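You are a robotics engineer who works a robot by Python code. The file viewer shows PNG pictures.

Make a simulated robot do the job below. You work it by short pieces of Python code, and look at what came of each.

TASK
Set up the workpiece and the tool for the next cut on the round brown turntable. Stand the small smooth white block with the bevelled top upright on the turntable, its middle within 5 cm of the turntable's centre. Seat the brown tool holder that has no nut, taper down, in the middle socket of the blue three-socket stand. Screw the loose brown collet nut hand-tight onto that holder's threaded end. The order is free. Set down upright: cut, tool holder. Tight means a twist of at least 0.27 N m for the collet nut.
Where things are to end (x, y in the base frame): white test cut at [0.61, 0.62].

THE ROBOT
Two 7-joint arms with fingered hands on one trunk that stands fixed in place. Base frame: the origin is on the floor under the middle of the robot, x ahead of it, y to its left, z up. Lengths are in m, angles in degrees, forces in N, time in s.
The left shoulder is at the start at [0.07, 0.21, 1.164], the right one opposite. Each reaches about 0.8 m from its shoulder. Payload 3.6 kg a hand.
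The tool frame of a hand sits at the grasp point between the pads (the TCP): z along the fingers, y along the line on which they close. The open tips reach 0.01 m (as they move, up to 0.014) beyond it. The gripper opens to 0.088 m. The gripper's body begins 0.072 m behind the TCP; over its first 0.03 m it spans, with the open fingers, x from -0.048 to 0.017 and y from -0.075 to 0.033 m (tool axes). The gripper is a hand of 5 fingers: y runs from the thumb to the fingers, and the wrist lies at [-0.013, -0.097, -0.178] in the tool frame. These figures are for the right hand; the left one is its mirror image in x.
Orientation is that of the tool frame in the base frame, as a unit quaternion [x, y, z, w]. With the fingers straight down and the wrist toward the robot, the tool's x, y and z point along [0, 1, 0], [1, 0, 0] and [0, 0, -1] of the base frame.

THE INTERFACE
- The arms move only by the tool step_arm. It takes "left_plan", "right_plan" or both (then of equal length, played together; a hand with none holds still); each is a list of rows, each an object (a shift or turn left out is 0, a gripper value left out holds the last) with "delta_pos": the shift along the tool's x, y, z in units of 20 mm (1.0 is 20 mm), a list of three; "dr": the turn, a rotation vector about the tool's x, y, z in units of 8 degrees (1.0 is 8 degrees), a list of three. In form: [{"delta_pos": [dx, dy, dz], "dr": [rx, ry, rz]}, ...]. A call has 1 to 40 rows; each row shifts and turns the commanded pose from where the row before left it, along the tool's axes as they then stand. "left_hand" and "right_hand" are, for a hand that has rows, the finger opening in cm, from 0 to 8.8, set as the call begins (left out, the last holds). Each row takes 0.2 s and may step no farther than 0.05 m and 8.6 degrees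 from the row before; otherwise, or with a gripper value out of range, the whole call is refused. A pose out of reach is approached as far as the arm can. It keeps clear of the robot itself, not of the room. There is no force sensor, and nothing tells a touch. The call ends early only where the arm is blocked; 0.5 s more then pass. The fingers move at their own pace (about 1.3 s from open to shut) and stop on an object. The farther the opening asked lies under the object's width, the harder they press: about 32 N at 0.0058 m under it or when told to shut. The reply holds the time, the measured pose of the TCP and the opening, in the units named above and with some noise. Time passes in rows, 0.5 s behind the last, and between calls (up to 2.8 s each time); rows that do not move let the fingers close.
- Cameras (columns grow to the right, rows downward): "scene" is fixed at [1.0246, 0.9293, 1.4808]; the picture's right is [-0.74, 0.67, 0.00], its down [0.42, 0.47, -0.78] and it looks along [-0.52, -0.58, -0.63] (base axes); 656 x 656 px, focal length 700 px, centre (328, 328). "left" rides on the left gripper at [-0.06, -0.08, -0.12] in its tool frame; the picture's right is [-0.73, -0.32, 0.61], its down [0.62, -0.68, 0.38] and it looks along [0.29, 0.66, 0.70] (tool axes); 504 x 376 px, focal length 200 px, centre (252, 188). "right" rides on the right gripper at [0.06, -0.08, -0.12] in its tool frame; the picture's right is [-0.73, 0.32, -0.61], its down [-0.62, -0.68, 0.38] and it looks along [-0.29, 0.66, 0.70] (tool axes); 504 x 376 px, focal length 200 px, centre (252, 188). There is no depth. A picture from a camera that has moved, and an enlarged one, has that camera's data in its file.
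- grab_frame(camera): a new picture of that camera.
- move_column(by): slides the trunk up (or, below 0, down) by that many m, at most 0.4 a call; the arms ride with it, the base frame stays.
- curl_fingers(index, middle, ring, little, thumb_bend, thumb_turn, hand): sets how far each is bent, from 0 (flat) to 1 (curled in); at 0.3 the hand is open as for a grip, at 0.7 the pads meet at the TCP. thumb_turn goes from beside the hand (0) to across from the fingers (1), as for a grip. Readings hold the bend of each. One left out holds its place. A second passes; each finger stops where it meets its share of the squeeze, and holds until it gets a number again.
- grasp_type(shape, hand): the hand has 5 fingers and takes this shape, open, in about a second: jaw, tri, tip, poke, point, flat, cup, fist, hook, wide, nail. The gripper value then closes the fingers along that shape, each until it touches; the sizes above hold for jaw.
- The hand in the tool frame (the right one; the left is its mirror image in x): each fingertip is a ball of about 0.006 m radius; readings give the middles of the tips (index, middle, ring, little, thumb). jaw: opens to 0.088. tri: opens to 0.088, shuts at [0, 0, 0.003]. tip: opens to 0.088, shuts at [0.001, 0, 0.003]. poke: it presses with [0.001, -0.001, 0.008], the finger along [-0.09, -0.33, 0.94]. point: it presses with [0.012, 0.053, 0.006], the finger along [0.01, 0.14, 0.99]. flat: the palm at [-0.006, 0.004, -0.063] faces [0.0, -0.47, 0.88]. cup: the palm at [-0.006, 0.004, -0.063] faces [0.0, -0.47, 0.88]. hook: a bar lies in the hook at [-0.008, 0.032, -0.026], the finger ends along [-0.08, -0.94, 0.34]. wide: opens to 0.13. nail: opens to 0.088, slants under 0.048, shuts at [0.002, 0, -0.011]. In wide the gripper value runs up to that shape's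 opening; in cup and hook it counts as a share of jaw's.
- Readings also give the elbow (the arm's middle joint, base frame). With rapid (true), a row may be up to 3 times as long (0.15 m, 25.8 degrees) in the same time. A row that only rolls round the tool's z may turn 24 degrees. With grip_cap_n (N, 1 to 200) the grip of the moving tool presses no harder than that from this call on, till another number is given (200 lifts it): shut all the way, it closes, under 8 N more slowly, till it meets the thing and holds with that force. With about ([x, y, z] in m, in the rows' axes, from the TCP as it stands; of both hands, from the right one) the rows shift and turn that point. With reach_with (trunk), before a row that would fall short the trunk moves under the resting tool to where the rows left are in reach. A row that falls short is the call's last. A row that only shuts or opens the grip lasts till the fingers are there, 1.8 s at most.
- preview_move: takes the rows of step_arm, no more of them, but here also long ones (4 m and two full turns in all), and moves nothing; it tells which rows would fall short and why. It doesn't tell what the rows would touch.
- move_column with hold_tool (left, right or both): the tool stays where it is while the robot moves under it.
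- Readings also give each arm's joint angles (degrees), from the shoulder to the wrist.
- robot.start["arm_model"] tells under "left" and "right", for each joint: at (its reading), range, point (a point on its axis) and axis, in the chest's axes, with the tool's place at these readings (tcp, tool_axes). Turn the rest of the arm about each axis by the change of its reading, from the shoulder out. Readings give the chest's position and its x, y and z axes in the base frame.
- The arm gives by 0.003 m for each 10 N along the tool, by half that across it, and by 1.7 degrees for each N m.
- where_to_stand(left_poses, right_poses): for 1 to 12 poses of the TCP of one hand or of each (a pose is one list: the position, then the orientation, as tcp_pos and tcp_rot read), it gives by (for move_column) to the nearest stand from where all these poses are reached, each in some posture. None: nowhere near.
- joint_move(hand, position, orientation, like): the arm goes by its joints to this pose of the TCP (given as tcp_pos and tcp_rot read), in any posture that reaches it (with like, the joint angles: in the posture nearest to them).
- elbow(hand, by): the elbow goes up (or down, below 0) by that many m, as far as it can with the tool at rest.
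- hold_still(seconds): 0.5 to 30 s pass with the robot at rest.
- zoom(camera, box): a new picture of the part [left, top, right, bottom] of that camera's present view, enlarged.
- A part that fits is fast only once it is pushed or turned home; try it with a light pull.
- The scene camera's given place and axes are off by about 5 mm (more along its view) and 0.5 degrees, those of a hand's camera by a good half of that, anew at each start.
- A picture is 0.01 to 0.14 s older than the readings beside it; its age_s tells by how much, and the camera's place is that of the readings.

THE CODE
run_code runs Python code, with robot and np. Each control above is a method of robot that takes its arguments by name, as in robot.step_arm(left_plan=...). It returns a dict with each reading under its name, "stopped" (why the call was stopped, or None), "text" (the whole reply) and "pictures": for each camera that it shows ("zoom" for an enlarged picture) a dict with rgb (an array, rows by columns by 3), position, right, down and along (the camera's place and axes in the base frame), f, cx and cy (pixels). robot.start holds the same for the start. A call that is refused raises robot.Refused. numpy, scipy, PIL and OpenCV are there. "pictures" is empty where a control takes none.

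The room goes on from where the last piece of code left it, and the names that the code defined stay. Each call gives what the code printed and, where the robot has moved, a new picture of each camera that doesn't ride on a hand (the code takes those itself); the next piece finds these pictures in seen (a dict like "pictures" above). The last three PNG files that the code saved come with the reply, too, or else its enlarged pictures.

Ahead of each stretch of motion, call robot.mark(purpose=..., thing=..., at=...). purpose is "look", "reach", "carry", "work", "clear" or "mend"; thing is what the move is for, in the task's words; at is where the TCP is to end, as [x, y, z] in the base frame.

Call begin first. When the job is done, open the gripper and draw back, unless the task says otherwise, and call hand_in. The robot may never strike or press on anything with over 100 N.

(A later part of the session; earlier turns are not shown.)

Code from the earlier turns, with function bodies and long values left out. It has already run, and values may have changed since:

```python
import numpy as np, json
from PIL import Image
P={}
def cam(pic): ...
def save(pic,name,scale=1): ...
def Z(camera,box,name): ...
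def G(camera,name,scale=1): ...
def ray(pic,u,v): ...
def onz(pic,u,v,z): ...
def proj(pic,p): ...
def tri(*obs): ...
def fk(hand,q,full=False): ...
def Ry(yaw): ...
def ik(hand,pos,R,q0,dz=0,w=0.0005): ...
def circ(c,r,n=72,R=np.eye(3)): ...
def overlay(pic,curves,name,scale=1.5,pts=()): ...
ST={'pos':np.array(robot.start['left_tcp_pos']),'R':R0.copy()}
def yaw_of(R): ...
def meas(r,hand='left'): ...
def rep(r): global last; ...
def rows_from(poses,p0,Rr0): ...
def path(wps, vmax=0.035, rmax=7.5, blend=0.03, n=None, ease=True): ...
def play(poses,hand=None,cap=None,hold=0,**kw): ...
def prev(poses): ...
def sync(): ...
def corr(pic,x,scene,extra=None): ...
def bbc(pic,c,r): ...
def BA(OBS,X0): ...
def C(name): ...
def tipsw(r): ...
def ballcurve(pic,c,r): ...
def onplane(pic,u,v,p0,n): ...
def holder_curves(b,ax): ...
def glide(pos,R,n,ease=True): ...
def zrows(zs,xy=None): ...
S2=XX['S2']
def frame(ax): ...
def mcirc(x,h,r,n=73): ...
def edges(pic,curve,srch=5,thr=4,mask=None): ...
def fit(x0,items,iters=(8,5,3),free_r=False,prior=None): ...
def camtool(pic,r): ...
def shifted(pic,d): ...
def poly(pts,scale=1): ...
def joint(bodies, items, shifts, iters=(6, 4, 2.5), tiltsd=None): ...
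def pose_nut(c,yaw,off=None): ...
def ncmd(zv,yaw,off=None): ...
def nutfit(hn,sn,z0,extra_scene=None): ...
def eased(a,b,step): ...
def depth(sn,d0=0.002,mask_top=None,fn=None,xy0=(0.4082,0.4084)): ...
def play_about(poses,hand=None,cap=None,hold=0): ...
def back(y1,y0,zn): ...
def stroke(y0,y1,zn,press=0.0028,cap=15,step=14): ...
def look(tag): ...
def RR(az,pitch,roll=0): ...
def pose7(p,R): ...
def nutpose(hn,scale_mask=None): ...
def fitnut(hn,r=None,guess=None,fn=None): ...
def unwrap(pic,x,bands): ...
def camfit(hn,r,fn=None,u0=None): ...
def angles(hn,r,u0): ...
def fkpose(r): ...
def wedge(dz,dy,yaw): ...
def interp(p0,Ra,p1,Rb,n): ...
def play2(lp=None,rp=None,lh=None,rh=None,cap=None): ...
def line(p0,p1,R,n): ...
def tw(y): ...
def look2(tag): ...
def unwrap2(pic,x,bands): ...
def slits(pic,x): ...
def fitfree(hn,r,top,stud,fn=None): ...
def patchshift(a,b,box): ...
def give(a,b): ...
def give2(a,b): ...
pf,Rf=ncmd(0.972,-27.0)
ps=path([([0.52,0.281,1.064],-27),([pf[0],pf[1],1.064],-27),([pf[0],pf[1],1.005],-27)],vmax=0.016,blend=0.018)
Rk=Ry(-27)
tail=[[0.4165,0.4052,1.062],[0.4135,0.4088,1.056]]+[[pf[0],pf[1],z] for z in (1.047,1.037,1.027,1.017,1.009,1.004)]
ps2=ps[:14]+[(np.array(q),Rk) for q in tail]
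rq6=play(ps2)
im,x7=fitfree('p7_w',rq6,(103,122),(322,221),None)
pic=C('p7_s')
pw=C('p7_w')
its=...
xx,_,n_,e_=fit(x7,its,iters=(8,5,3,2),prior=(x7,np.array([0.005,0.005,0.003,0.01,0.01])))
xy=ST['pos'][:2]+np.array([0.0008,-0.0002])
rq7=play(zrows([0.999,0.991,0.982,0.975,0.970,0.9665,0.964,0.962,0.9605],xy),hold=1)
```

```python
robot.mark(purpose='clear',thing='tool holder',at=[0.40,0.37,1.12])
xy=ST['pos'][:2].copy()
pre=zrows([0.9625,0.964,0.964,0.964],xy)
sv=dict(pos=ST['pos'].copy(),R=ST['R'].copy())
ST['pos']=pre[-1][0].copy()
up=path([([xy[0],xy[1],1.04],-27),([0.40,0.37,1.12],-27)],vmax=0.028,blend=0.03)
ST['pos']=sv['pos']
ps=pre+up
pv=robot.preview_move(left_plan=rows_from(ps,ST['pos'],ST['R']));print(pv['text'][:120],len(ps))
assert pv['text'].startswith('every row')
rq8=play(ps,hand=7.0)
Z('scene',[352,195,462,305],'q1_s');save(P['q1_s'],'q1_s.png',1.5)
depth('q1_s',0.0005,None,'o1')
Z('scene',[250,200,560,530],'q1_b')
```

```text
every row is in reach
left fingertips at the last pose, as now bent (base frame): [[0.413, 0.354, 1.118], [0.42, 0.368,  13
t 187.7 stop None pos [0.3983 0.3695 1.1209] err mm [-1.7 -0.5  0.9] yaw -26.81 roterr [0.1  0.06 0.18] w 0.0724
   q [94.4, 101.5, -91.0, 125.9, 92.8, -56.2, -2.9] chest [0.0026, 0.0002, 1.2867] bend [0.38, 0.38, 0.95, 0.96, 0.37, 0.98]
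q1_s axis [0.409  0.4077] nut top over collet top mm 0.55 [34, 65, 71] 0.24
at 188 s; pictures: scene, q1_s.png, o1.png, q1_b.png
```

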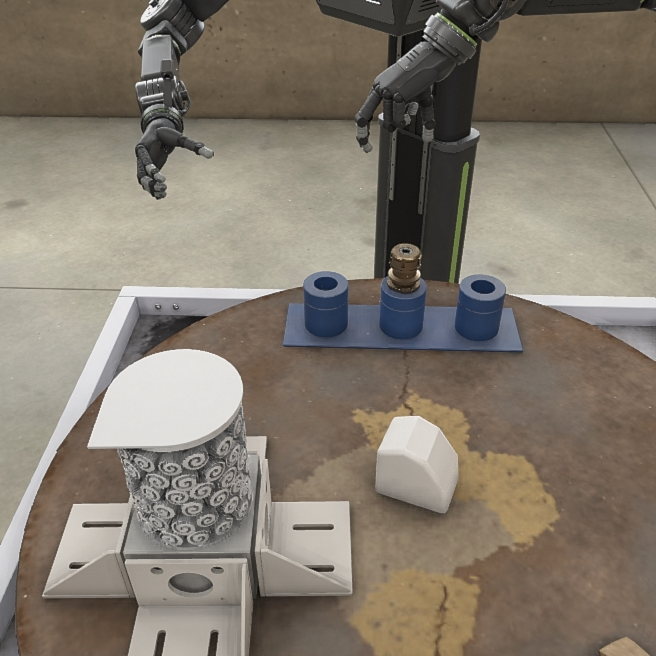

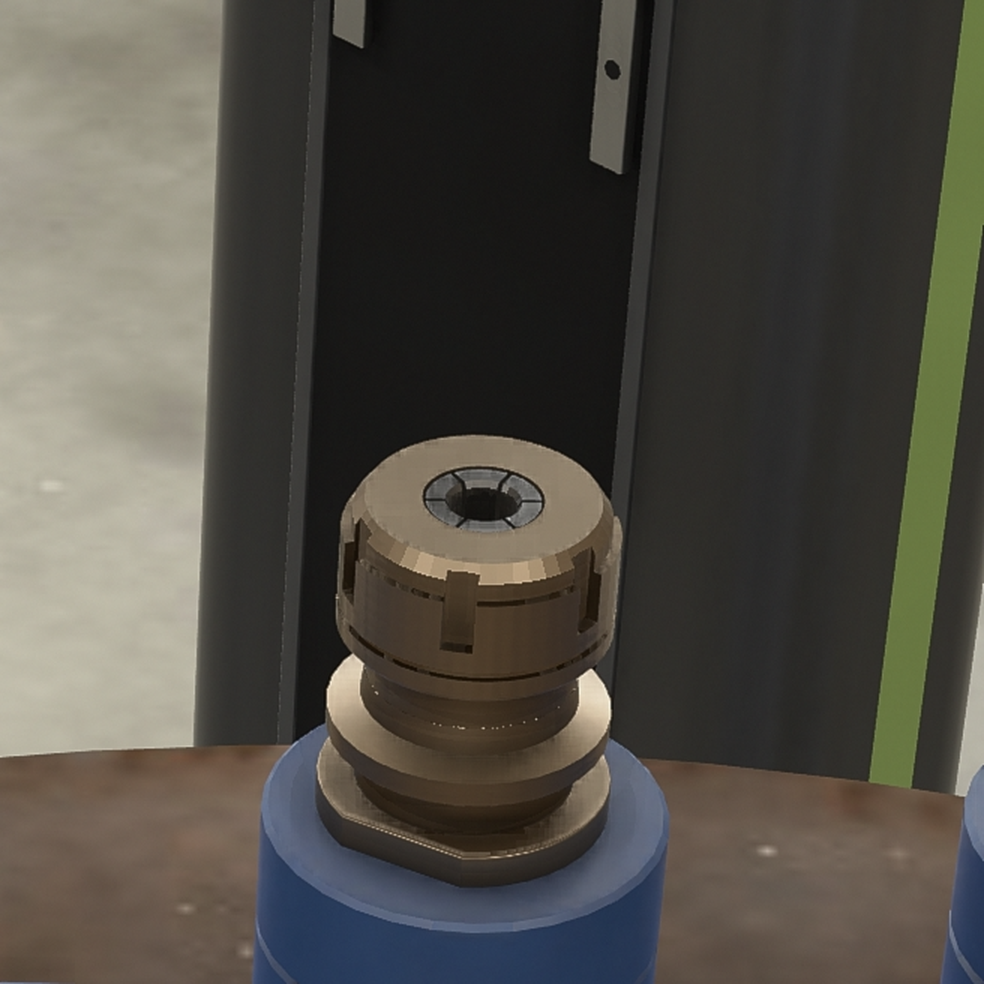

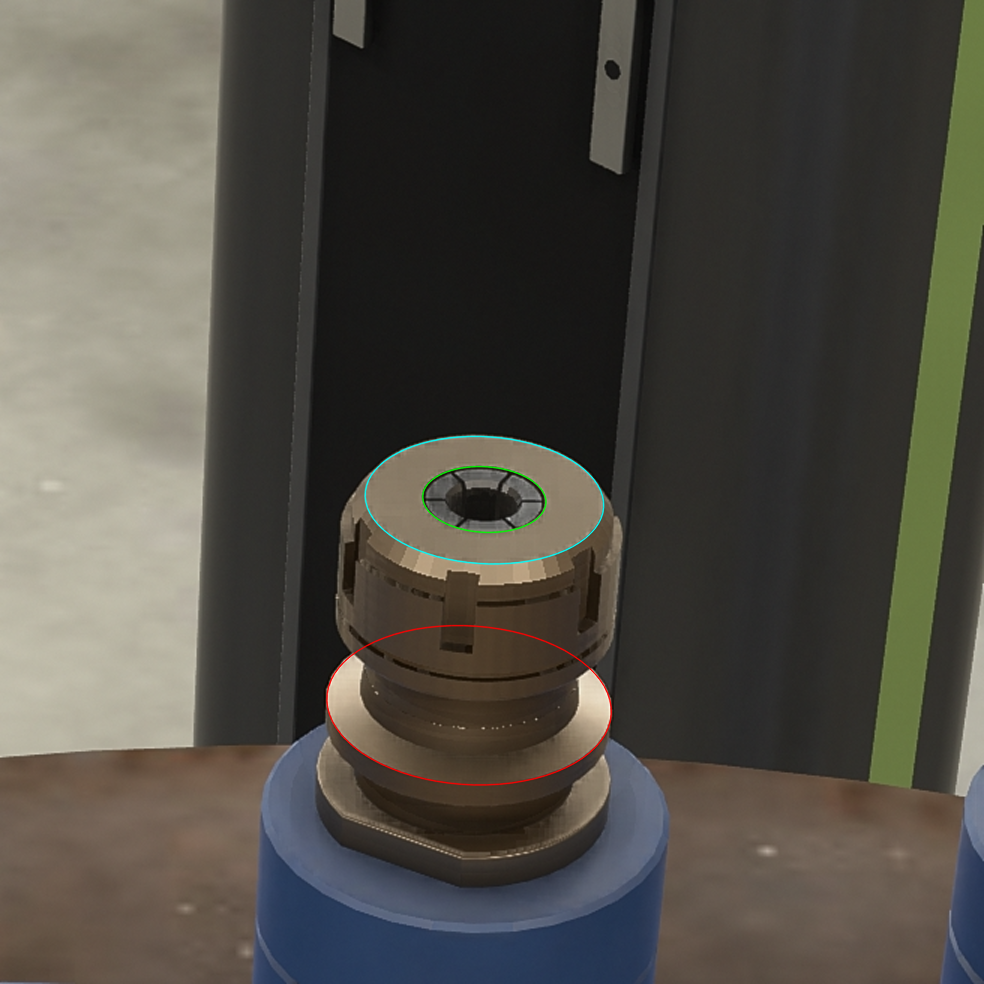

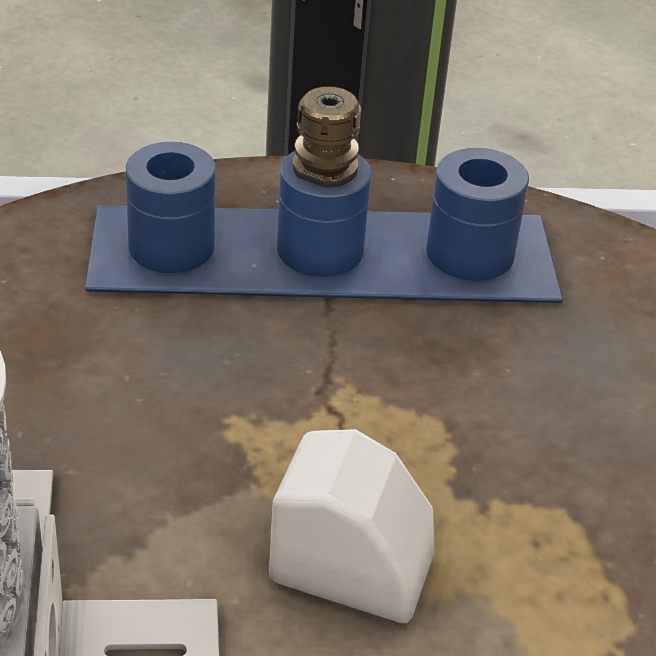

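```python
now=robot.grab_frame(camera='scene')['pictures']['scene']['rgb']
st0=robot.start['pictures']['scene']['rgb']
Image.fromarray(np.hstack([np.array(st0),np.array(now)]).astype(np.uint8)).save('cmp.png')
pic=C('q1_b')
print([onz(pic,u,v,0.9157-0.07) for u,v in [(271,578),(407,622)]])
```

```text
[array([0.6519, 0.598 , 0.8457]), array([0.6181, 0.6697, 0.8457])]
at 188 s; pictures: cmp.png
```

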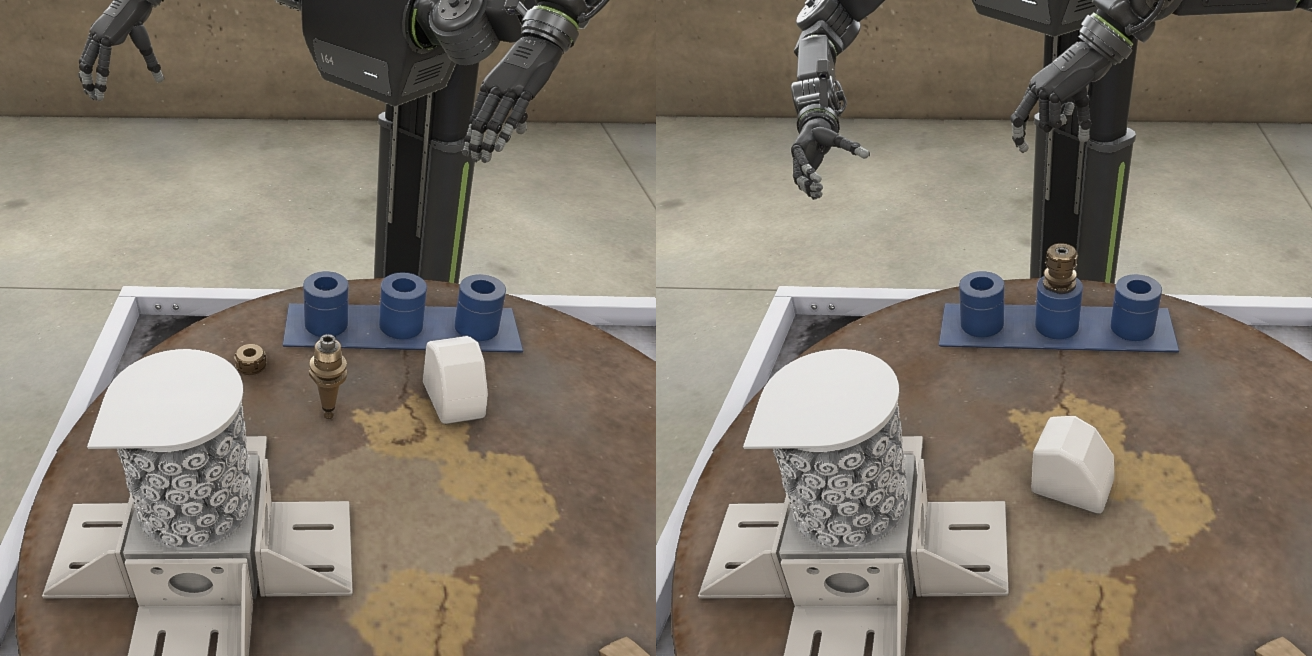

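Request:
hand_in()

```text
Handed in.
```

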